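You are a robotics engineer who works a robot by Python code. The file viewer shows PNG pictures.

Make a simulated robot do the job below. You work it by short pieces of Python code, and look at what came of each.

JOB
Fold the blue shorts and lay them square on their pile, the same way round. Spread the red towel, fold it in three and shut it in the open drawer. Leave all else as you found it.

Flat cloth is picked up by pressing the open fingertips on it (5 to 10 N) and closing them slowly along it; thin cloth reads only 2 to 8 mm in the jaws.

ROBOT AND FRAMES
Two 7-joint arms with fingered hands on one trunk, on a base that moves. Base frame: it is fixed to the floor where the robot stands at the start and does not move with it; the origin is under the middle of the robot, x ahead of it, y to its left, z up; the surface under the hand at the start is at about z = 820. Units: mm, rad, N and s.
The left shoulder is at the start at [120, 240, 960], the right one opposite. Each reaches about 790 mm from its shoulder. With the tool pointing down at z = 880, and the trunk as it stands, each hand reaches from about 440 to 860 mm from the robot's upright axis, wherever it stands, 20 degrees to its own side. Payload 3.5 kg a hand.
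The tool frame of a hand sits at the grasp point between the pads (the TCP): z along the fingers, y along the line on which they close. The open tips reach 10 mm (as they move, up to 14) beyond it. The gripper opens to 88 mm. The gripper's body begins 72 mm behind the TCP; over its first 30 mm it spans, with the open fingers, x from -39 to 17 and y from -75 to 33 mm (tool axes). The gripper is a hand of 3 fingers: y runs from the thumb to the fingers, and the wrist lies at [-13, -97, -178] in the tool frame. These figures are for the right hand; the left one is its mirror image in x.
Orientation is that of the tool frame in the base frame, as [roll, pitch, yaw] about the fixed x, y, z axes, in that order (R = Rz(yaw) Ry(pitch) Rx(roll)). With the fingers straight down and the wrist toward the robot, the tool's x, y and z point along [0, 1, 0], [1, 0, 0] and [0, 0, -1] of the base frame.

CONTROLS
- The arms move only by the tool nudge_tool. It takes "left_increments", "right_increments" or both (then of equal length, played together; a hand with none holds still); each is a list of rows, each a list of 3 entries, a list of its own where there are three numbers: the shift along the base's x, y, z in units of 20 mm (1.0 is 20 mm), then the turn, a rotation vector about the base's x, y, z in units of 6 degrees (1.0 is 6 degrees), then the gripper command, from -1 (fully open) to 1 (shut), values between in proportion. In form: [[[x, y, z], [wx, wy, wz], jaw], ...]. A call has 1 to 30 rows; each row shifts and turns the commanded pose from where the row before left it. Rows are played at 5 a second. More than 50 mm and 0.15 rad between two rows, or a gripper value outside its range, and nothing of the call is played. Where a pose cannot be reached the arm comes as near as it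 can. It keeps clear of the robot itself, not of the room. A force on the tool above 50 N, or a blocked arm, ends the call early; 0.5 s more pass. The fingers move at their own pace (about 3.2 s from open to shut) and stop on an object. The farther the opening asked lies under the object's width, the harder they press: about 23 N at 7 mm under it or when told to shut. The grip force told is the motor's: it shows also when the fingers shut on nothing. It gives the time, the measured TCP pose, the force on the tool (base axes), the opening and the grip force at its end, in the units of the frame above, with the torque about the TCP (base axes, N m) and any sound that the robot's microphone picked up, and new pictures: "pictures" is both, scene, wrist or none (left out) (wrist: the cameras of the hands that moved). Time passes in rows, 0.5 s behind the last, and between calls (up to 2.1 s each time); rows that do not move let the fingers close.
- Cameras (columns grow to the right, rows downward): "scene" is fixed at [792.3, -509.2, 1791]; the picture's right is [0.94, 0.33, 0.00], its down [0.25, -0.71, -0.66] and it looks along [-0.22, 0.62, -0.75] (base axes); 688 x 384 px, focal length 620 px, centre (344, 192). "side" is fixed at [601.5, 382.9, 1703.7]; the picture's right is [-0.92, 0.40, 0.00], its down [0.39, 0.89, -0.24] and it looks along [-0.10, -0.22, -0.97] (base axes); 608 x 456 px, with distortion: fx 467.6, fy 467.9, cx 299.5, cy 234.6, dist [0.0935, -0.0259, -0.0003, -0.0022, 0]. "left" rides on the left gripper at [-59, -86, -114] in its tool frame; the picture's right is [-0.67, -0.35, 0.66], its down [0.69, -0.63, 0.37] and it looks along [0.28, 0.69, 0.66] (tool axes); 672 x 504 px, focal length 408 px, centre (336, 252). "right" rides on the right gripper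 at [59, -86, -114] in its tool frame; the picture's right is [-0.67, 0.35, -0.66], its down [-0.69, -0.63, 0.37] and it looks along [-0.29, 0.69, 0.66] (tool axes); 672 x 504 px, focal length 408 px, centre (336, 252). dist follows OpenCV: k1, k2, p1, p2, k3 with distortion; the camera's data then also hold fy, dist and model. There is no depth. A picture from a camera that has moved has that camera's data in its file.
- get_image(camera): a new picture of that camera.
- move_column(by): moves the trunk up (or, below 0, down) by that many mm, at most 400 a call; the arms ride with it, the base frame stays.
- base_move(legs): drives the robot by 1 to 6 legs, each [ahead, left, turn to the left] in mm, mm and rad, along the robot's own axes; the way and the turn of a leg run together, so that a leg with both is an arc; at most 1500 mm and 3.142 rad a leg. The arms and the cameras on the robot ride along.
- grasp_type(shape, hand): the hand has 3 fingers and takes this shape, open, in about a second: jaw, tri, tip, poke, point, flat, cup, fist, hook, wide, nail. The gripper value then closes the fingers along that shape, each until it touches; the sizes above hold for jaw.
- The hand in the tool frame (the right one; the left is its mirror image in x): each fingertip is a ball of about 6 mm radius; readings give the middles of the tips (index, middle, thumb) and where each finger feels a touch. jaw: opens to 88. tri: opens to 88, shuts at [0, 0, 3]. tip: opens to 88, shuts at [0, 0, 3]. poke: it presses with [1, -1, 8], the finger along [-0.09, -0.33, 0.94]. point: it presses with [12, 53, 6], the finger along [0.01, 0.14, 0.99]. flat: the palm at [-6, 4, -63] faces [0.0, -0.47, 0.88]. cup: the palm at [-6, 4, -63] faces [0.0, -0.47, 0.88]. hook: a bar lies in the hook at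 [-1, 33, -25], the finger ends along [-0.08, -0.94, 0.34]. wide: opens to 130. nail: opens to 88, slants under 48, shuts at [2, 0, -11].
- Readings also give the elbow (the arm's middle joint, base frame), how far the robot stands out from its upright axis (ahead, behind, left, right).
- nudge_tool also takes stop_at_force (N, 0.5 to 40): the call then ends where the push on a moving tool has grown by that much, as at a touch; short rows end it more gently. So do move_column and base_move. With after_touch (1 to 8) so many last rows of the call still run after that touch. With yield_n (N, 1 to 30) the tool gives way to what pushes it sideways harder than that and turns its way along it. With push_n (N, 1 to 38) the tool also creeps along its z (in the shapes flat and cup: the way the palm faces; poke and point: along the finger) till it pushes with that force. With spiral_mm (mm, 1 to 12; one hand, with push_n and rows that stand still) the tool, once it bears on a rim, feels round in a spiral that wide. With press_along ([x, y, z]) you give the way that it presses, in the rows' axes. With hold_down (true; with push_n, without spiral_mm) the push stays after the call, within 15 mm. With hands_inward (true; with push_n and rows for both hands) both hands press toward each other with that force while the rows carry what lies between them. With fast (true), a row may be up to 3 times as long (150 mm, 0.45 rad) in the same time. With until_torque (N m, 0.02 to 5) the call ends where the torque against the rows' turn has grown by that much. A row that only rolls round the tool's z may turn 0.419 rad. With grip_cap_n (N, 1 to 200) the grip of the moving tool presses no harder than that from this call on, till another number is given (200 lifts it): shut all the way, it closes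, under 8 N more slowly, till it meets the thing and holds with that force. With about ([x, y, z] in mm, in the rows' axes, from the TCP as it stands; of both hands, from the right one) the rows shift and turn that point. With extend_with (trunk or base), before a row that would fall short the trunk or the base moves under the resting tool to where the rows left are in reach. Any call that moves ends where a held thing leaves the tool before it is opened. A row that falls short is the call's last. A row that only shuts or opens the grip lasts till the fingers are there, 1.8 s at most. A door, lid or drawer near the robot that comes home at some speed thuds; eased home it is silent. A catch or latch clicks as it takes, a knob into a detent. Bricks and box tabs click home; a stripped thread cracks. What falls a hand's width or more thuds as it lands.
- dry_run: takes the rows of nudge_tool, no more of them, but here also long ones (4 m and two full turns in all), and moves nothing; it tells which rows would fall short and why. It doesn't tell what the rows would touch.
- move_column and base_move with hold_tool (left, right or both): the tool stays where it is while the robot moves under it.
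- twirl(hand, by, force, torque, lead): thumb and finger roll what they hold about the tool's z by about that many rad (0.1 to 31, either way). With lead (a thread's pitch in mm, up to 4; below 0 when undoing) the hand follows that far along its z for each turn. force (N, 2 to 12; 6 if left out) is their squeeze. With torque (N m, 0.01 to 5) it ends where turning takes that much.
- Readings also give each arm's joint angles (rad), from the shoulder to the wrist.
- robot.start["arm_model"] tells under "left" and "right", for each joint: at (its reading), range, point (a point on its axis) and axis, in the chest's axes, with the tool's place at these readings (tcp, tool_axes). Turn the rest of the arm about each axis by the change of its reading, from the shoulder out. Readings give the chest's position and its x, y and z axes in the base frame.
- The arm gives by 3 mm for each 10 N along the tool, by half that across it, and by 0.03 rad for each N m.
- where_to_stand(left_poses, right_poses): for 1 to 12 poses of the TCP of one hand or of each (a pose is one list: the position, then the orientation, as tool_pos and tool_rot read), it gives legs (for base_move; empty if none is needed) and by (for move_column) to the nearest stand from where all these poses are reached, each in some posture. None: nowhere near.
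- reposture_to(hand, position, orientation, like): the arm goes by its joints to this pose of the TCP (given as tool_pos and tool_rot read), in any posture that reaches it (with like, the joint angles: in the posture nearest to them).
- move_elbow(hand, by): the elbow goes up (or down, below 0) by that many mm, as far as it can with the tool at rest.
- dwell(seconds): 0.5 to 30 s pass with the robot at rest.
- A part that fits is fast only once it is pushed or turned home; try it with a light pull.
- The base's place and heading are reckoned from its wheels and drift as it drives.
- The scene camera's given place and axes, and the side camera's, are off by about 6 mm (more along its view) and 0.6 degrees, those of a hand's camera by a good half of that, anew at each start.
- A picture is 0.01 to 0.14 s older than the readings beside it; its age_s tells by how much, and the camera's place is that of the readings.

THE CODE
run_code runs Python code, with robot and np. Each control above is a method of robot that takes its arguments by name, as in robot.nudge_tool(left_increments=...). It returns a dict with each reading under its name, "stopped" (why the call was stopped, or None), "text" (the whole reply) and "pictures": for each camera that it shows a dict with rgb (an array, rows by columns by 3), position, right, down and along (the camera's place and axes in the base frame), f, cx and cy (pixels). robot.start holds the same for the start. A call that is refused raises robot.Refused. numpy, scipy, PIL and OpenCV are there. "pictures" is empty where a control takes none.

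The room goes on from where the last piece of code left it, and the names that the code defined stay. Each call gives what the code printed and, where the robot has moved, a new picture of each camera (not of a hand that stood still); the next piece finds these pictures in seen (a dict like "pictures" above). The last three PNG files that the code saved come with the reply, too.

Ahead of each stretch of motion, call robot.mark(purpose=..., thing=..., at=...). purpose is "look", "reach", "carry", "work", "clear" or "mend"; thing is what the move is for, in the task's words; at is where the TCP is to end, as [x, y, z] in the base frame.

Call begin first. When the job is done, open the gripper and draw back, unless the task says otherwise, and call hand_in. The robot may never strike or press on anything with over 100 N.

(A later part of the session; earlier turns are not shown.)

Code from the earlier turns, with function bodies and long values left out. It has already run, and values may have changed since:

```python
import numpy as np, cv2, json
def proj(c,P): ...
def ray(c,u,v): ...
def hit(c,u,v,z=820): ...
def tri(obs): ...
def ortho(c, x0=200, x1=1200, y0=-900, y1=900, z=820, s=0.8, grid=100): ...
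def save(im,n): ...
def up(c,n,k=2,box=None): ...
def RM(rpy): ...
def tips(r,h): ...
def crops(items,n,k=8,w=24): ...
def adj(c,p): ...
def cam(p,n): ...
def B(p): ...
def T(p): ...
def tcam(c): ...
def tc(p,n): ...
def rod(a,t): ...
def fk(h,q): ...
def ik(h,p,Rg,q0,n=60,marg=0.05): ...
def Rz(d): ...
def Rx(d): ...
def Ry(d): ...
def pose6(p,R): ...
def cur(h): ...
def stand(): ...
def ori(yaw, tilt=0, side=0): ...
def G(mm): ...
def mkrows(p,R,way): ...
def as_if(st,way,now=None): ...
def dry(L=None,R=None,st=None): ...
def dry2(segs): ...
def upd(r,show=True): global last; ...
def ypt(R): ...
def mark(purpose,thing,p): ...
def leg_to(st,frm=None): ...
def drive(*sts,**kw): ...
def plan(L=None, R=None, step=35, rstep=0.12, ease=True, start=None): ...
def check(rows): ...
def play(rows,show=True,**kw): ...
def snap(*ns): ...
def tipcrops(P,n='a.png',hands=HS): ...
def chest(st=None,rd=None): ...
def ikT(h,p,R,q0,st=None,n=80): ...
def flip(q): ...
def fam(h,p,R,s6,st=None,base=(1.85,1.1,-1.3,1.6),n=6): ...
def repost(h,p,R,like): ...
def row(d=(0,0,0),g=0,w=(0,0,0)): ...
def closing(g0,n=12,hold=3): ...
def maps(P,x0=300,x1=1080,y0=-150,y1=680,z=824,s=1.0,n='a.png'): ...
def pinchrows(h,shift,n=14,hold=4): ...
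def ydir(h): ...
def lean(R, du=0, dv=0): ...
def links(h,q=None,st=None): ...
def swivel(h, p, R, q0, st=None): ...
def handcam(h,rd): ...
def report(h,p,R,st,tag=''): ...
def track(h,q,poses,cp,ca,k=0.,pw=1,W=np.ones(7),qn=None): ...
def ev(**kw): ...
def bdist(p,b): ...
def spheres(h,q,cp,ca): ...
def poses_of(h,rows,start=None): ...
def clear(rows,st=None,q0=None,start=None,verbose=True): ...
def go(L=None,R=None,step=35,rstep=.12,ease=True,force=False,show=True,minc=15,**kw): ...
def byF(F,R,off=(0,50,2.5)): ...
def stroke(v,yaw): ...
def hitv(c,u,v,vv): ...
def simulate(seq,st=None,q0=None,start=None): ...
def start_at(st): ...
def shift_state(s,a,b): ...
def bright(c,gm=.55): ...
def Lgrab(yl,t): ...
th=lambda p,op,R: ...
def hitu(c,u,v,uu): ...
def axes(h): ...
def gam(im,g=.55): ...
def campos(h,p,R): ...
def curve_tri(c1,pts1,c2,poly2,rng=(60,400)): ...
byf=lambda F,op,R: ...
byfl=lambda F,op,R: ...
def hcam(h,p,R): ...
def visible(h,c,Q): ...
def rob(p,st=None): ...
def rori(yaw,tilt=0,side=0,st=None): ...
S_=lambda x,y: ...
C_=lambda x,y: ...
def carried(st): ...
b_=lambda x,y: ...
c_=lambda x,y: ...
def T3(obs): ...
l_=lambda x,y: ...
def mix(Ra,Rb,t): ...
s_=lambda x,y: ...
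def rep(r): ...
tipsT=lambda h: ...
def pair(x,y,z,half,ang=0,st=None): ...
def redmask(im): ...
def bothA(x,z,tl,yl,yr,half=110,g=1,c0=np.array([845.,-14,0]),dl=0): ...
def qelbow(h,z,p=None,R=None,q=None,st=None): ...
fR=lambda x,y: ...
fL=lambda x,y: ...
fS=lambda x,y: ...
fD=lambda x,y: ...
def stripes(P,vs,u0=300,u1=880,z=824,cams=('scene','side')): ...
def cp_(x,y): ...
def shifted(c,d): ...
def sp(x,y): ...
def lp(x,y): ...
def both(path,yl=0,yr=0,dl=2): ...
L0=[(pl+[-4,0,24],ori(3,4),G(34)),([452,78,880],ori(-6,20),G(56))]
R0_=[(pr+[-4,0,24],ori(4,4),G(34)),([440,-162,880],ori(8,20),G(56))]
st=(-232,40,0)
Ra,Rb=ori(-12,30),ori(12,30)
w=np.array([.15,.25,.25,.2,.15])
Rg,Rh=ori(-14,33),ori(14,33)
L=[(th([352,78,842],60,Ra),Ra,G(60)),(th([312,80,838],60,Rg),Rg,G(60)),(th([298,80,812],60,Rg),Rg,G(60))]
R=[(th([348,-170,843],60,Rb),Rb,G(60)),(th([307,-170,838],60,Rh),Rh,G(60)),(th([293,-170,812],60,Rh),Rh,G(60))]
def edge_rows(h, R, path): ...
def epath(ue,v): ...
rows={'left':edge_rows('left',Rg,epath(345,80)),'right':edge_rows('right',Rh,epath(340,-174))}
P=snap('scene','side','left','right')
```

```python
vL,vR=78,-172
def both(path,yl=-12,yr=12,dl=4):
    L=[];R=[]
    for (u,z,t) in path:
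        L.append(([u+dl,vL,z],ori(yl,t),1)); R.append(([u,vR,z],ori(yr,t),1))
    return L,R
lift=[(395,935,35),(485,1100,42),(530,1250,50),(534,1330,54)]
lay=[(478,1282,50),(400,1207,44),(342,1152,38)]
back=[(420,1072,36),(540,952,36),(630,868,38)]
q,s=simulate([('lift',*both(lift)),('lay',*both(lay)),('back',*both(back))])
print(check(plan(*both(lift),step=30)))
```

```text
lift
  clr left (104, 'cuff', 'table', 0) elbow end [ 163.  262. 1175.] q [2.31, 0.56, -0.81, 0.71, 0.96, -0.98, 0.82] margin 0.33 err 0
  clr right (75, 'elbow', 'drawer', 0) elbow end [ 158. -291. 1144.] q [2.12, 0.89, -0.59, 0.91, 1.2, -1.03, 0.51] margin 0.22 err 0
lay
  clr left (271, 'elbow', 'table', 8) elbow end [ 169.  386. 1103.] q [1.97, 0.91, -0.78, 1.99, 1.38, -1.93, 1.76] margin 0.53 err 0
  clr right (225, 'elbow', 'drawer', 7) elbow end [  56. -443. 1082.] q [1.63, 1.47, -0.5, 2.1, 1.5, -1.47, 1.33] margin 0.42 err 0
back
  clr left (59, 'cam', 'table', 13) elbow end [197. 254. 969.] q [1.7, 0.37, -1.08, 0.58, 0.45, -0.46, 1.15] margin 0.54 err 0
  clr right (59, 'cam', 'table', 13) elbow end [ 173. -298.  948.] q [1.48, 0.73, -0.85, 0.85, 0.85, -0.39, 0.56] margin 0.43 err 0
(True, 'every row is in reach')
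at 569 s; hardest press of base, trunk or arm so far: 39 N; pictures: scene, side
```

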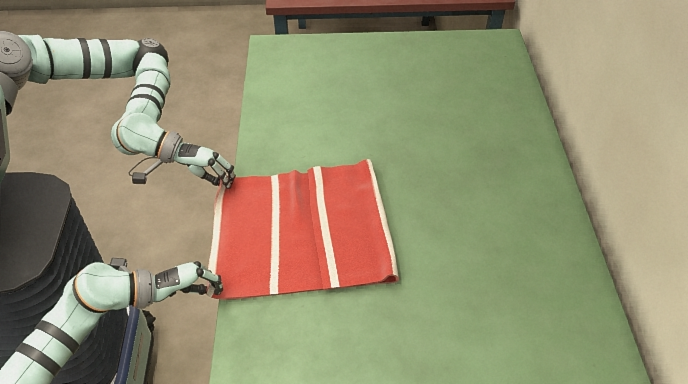

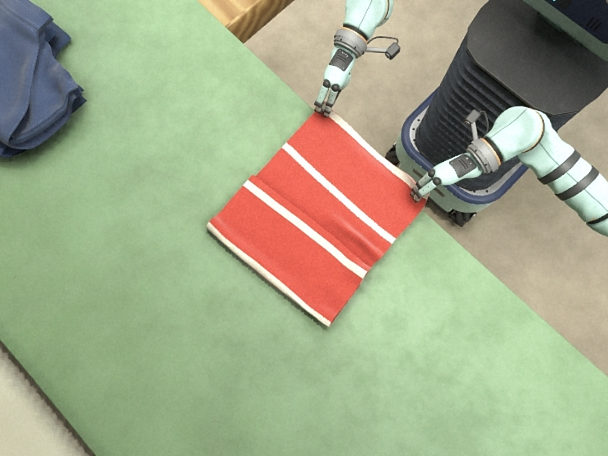

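```python
def both(path,yl=-12,yr=12,dl=4,dz=4):
    L=[];R=[]
    for (u,z,t) in path:
        L.append(([u+dl,vL,z],ori(yl,t),1)); R.append(([u,vR,z+dz],ori(yr,t),1))
    return L,R
mark('work','red towel',[536,-47,1330])
r=go(*both(lift),step=28,rstep=.08)
P=snap('scene','side')
up(P['scene'],'a.png',4,(170,0,450,330))
```

```text
t 574.0 stopped: None stand [-231.3   39.7    0. ] chest [-166.0, -20.0, 1016.5]
   left [ 538.7   78.  1330.1] z [ 0.79 -0.18 -0.59] y [ 0.58 -0.12  0.81] F [ 1.  -0.5 -3.5] gap 0.0 grip 22.8 q [2.3, 0.56, -0.79, 0.73, 0.96, -0.99, 0.82]
   right [ 533.9 -172.2 1334.3] z [ 0.79  0.16 -0.59] y [0.58 0.13 0.81] F [ 0.2 -1.4 -1.1] gap 0.0 grip 23.1 q [2.13, 0.88, -0.56, 0.9, 1.19, -1.05, 0.5]
at 574 s; hardest press of base, trunk or arm so far: 39 N; pictures: scene, right, left, side, a.png
```

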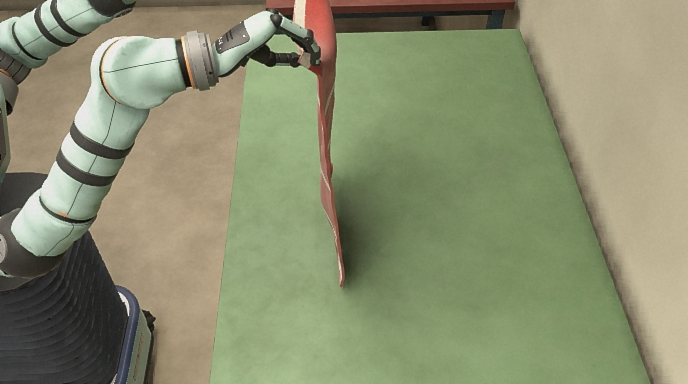

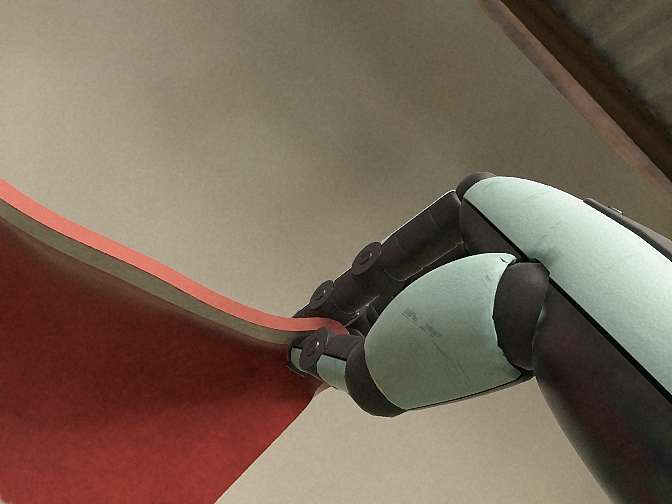

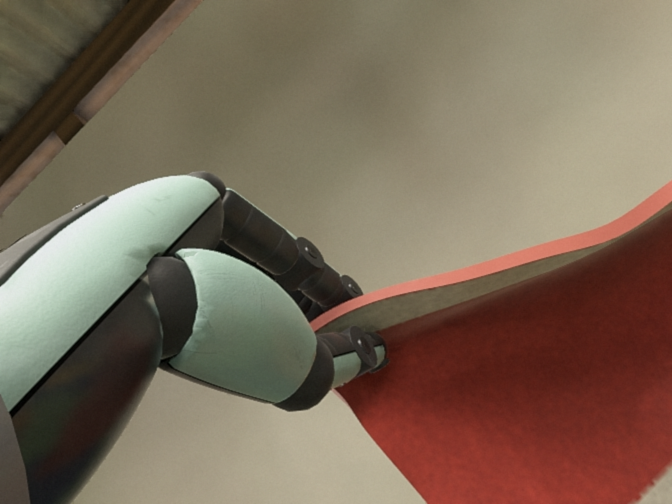

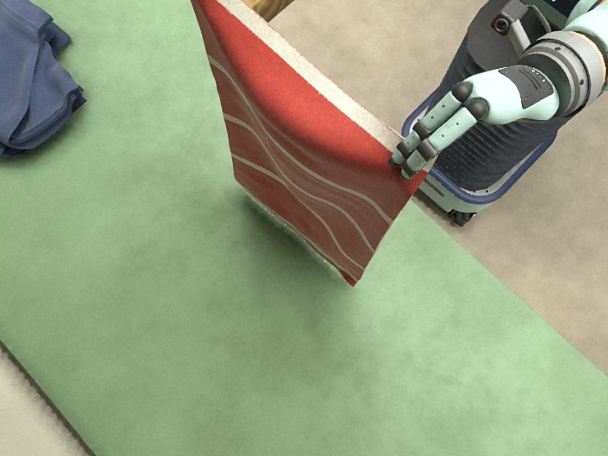

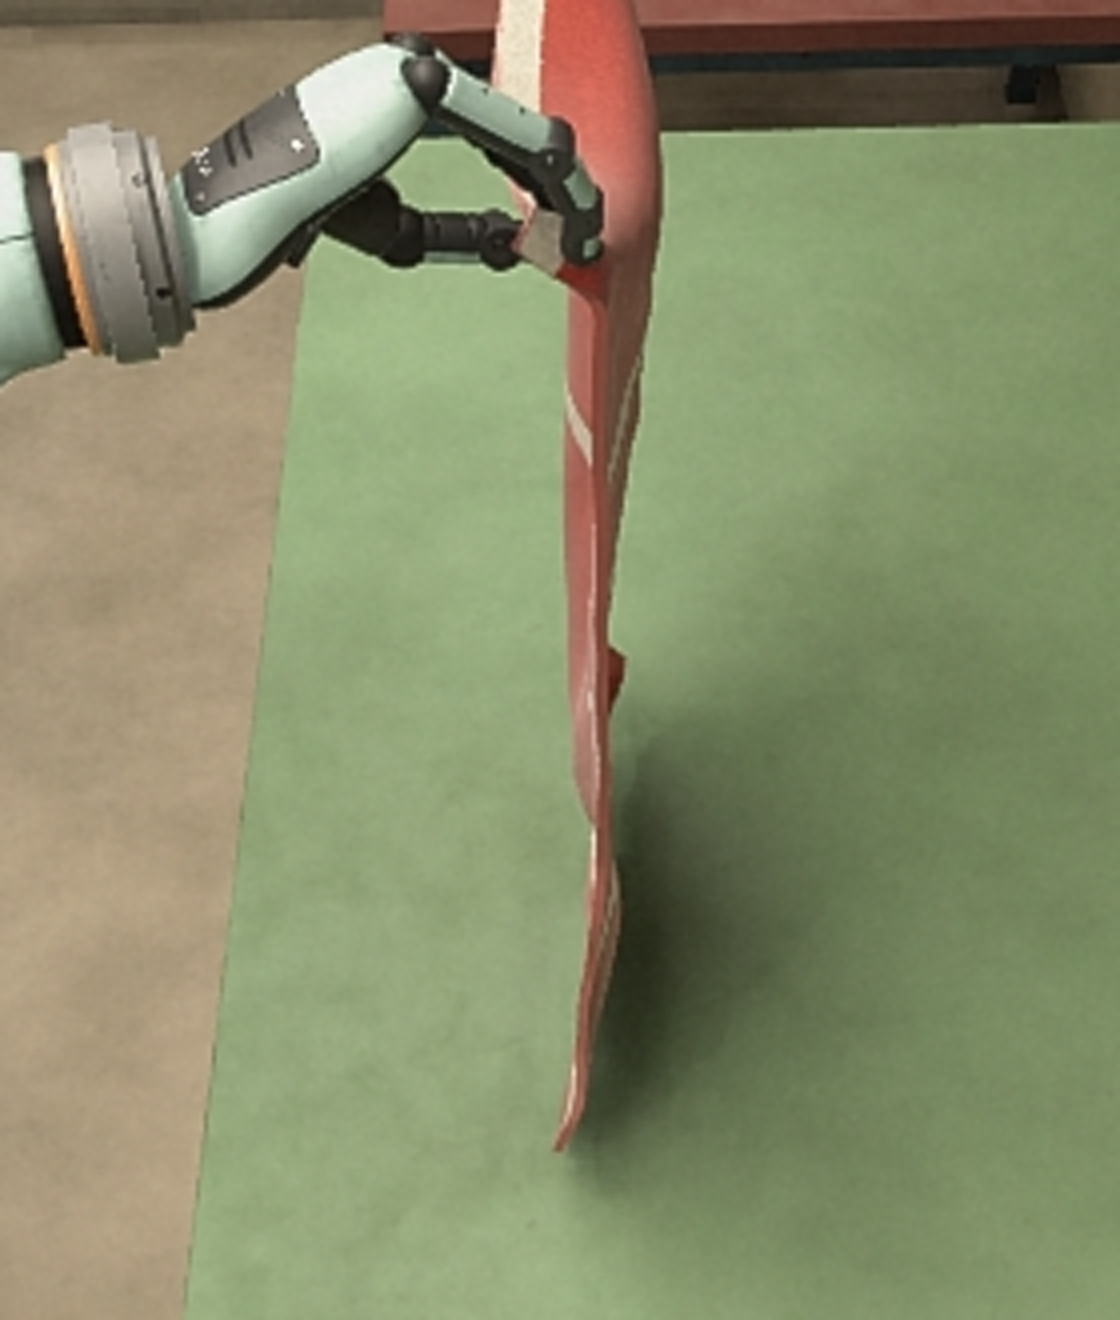

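```python
P=snap('scene','side')
up(P['scene'],'a.png',5,(260,130,400,320))
up(P['side'],'b.png',4,(200,130,420,320))
P2=snap('scene','side')
print(np.abs(P2['scene']['rgb'].astype(int)-P['scene']['rgb']).max())
up(P2['scene'],'c.png',5,(260,130,400,320))
```

```text
101
at 577 s; hardest press of base, trunk or arm so far: 39 N; pictures: a.png, b.png, c.png
```

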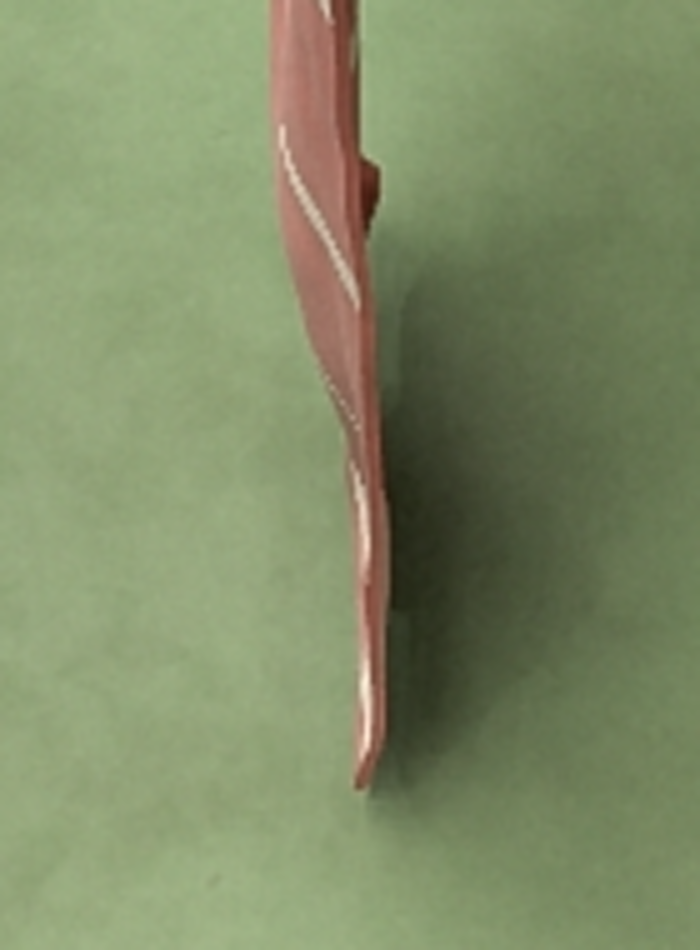

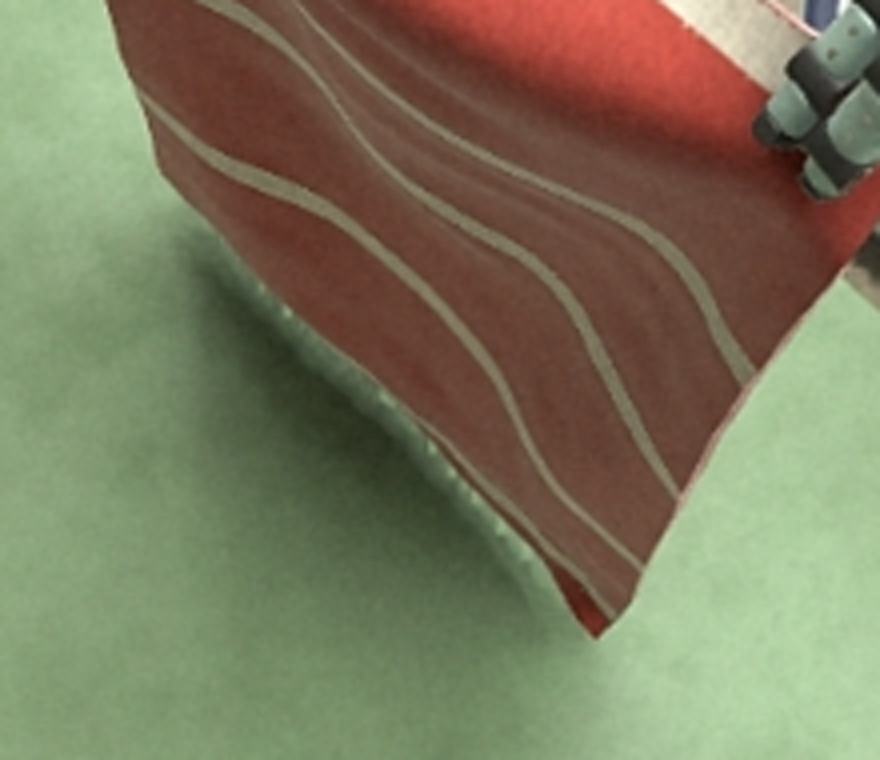

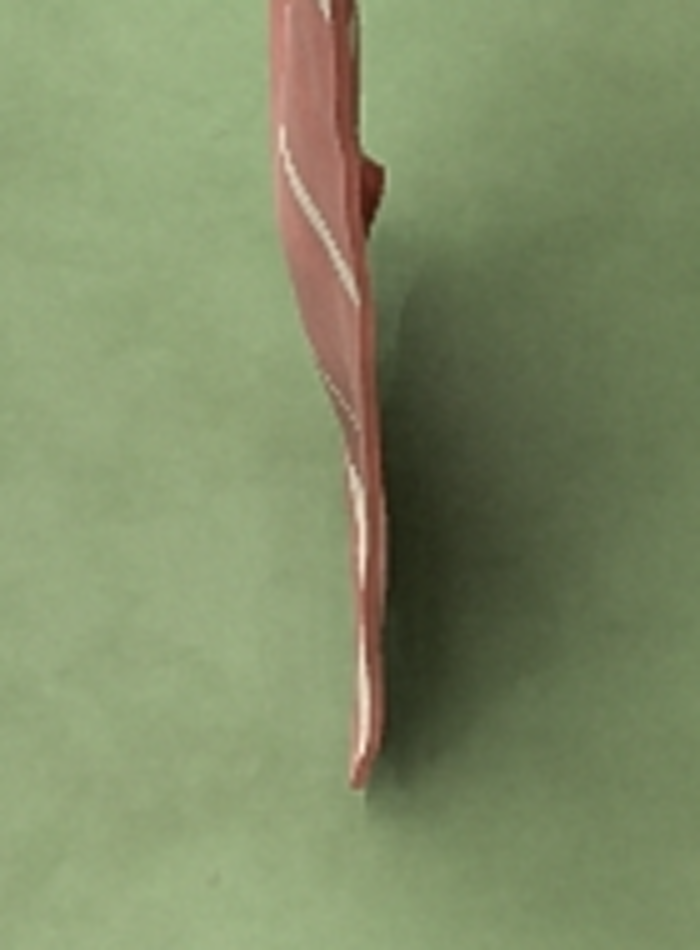

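```python
cs,cc=tc(P,'side'),tc(P,'scene')
print('right',T3([(cs,239.7,173.4),(cc,331.6,287.6)]),'left',T3([(cs,348.9,289.1),(cc,335.6,162.6)]))
```

```text
right (array([ 549., -177.,  852.]), array([2.1, 2.1])) left (array([561., 126., 854.]), array([0., 0.]))
at 577 s; hardest press of base, trunk or arm so far: 39 N; pictures: none, as the robot has not moved
```

```python
mark('work','red towel',[354,-47,1170])
r=go(*both([(506,1306,52),(456,1266,48),(402,1216,43),(352,1168,38)]),step=18,rstep=.08)
P=snap('scene','side')
up(P['scene'],'a.png',4,(120,20,400,330))
maps(P,280,760,-230,230,824,1.6,'b.png')
```

```text
t 580.9 stopped: None stand [-231.3   39.7    0. ] chest [-166.5, -20.2, 1016.8]
   left [ 355.8   78.7 1167.6] z [ 0.6  -0.12 -0.79] y [ 0.77 -0.16  0.62] F [ 1.5 -1.7  0.1] gap 0.0 grip 23.5 q [2.03, 0.92, -0.82, 1.92, 1.39, -1.89, 1.72]
   right [ 352.1 -172.2 1172.3] z [ 0.6   0.13 -0.79] y [0.77 0.17 0.61] F [ 0.5  0.9 -2. ] gap 0.0 grip 22.3 q [1.71, 1.44, -0.53, 2.02, 1.54, -1.48, 1.28]
at 581 s; hardest press of base, trunk or arm so far: 39 N; pictures: scene, right, left, side, a.png, b.png
```

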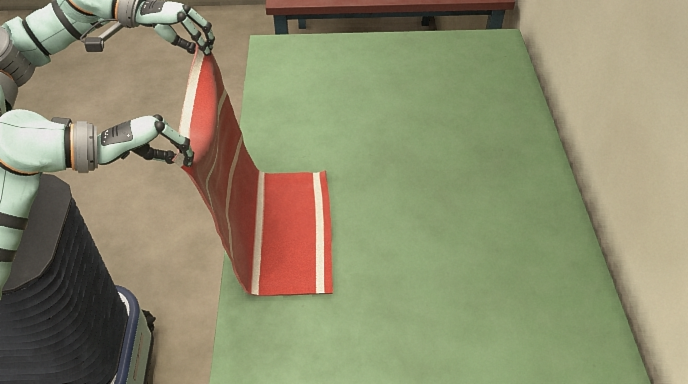

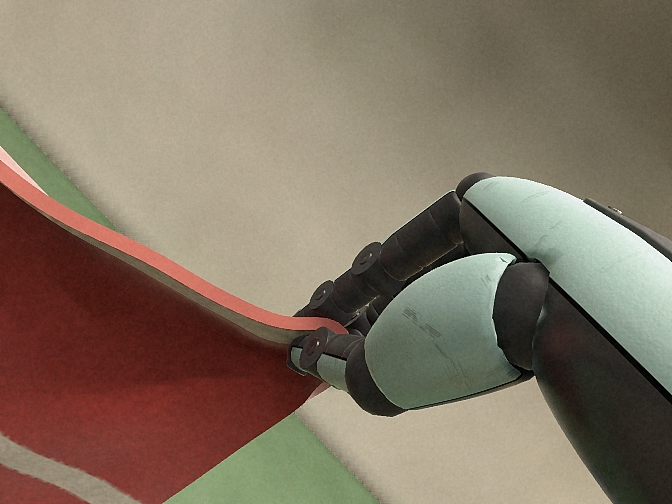

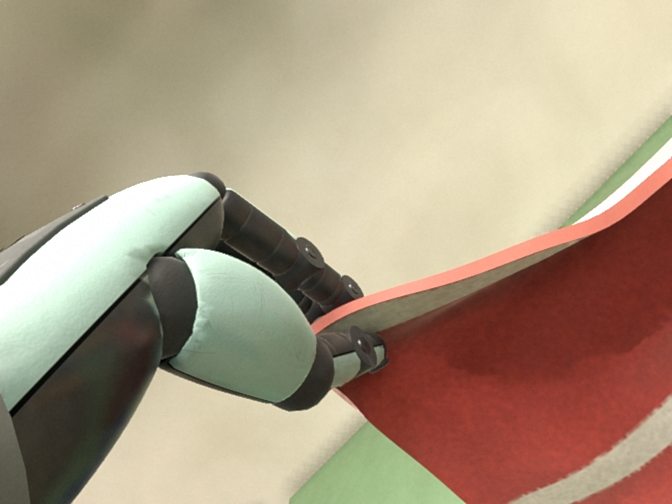

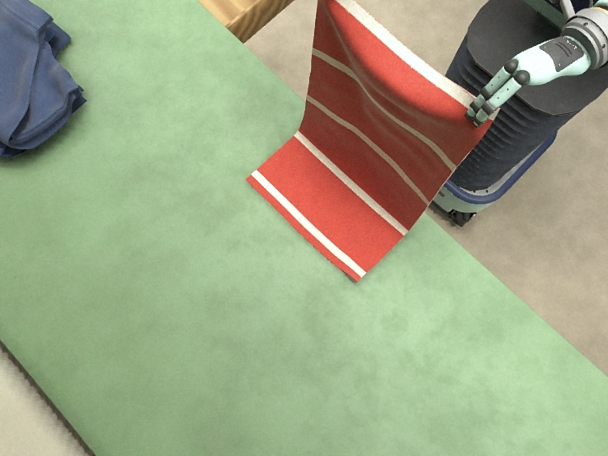

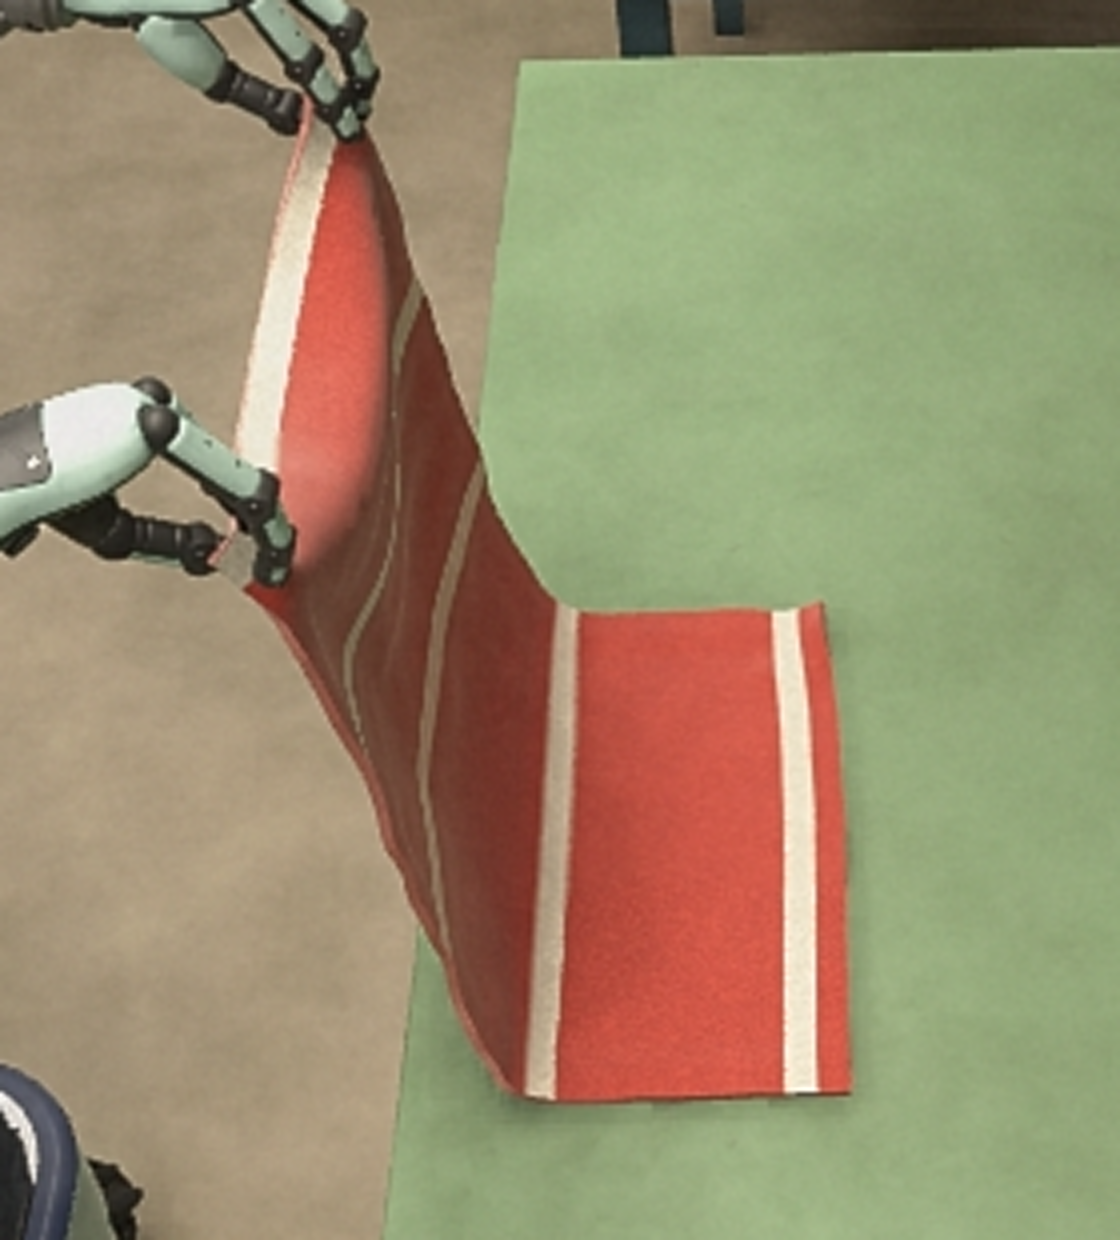

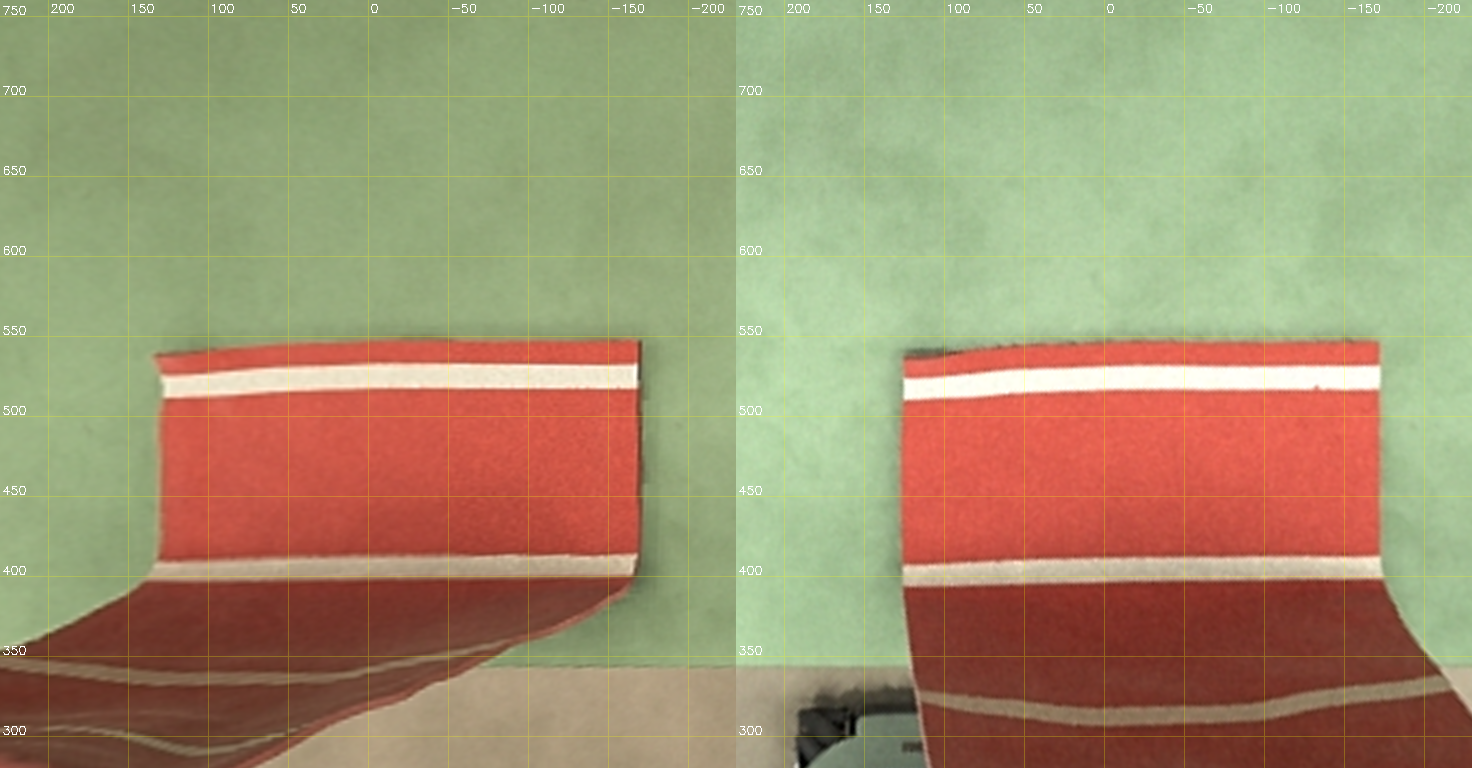

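```python
mark('work','red towel',[632,-47,870])
r=go(*both([(400,1163,37),(442,1118,36),(486,1046,36)]),step=18,rstep=.08)
P=snap('scene','side')
up(P['scene'],'a.png',6,(200,120,380,320))
maps(P,280,760,-230,230,828,1.6,'b.png')
```

```text
t 584.3 stopped: None stand [-231.3   39.7    0. ] chest [-166.2, -20.2, 1017.0]
   left [ 489.6   77.4 1045.6] z [ 0.58 -0.13 -0.81] y [ 0.79 -0.17  0.59] F [ 0.2 -0.3  0.1] gap 0.0 grip 23.0 q [1.76, 0.78, -0.9, 1.6, 0.93, -1.38, 1.41]
   right [ 485.7 -172.5 1049.8] z [ 0.58  0.12 -0.8 ] y [0.79 0.17 0.59] F [ 0.7 -0.5  0.3] gap 0.0 grip 22.7 q [1.48, 1.16, -0.62, 1.72, 1.11, -1.15, 1.04]
at 585 s; hardest press of base, trunk or arm so far: 39 N; pictures: scene, right, left, side, a.png, b.png
```

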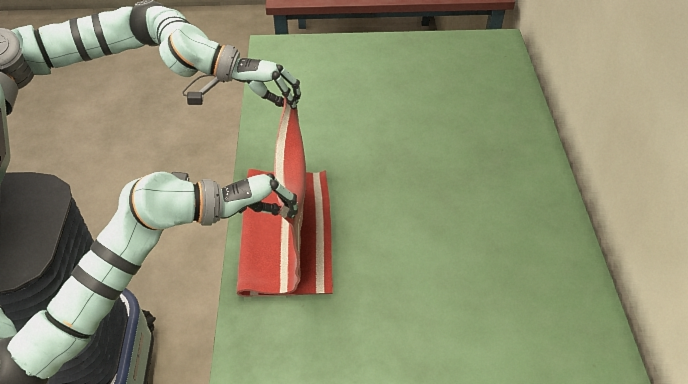

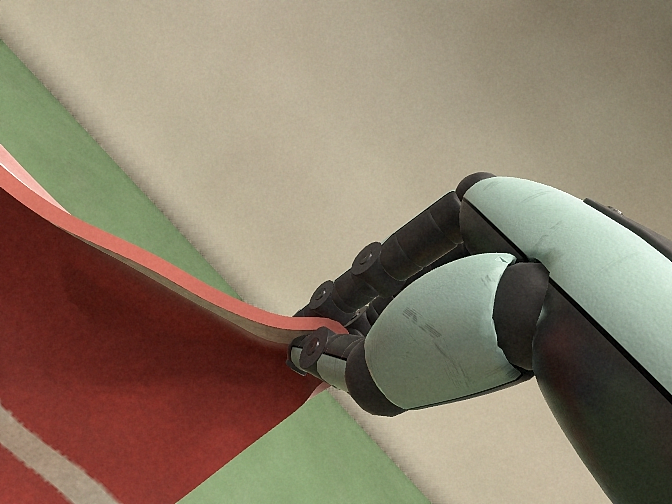

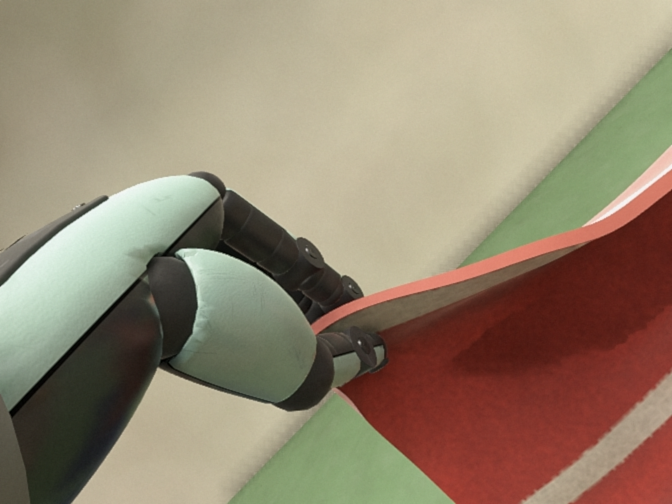

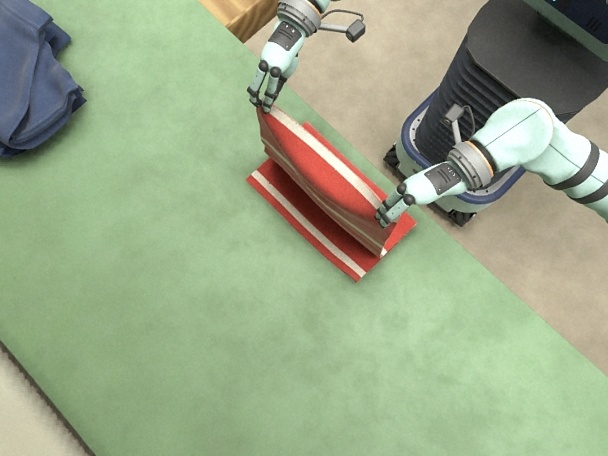

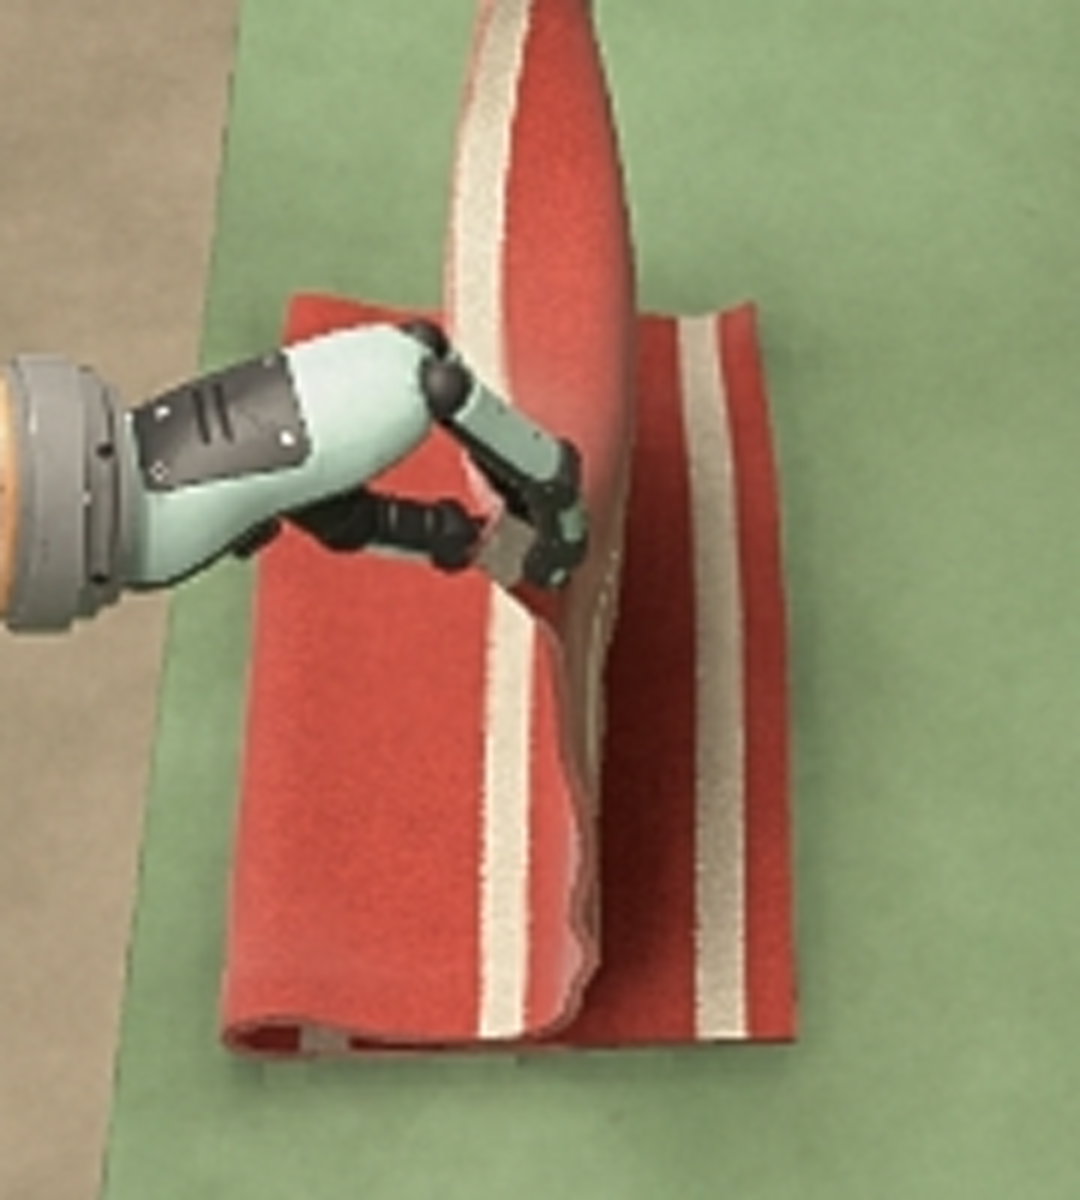

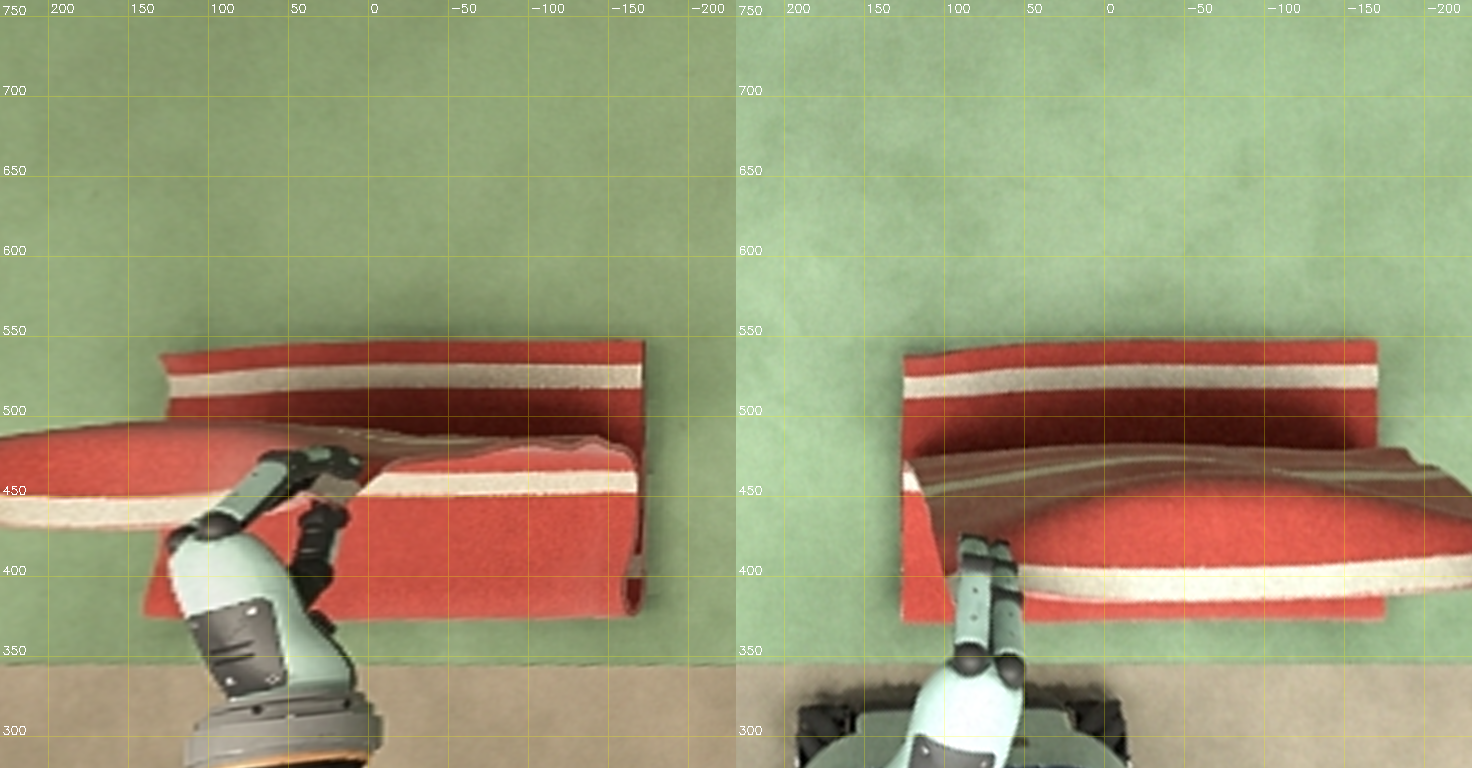

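```python
def near_edge(P,vs=(110,60,0,-60,-110,-150),u0=290,u1=430,z=832,cn='scene'):
    im=ortho(tc(P,cn),u0,u1,-200,200,z,2,0).astype(float); out=[]
    for v in vs:
        col=im[:,int((200-v)*2)-2:int((200-v)*2)+3].mean(1); red=(col[:,0]-col[:,1]>40)
        u=u1-np.arange(len(col))/2; out.append(float(u[red].min()) if red.any() else None)
    return out
print(near_edge(P),near_edge(P,cn='side'))
r=go(*both([(510,1086,36)]),step=12)
P=snap('scene','side')
print(near_edge(P),near_edge(P,cn='side'))
up(P['scene'],'a.png',6,(200,120,380,320))
maps(P,280,760,-230,230,828,1.6,'b.png')
```

```text
[None, 419.5, 373.0, 374.0, 374.5, 375.0] [372.0, 421.0, 374.0, 375.0, 374.5, 374.5]
t 586.5 stopped: None stand [-231.3   39.7    0. ] chest [-166.2, -20.2, 1017.0]
   left [ 514.6   77.2 1086.4] z [ 0.58 -0.13 -0.81] y [ 0.79 -0.17  0.59] F [-0.1 -0.6 -2.7] gap 0.0 grip 23.3 q [1.86, 0.74, -0.88, 1.41, 0.99, -1.32, 1.27]
   right [ 509.9 -171.6 1089.9] z [ 0.57  0.12 -0.81] y [0.79 0.17 0.58] F [ 0.4 -0.8 -0.5] gap 0.0 grip 22.9 q [1.61, 1.09, -0.64, 1.53, 1.2, -1.18, 0.92]
[307.0, 310.5, 389.0, 390.0, 390.5, 390.5] [386.5, None, 389.5, 390.5, 390.5, 390.0]
at 587 s; hardest press of base, trunk or arm so far: 39 N; pictures: scene, right, left, side, a.png, b.png
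```

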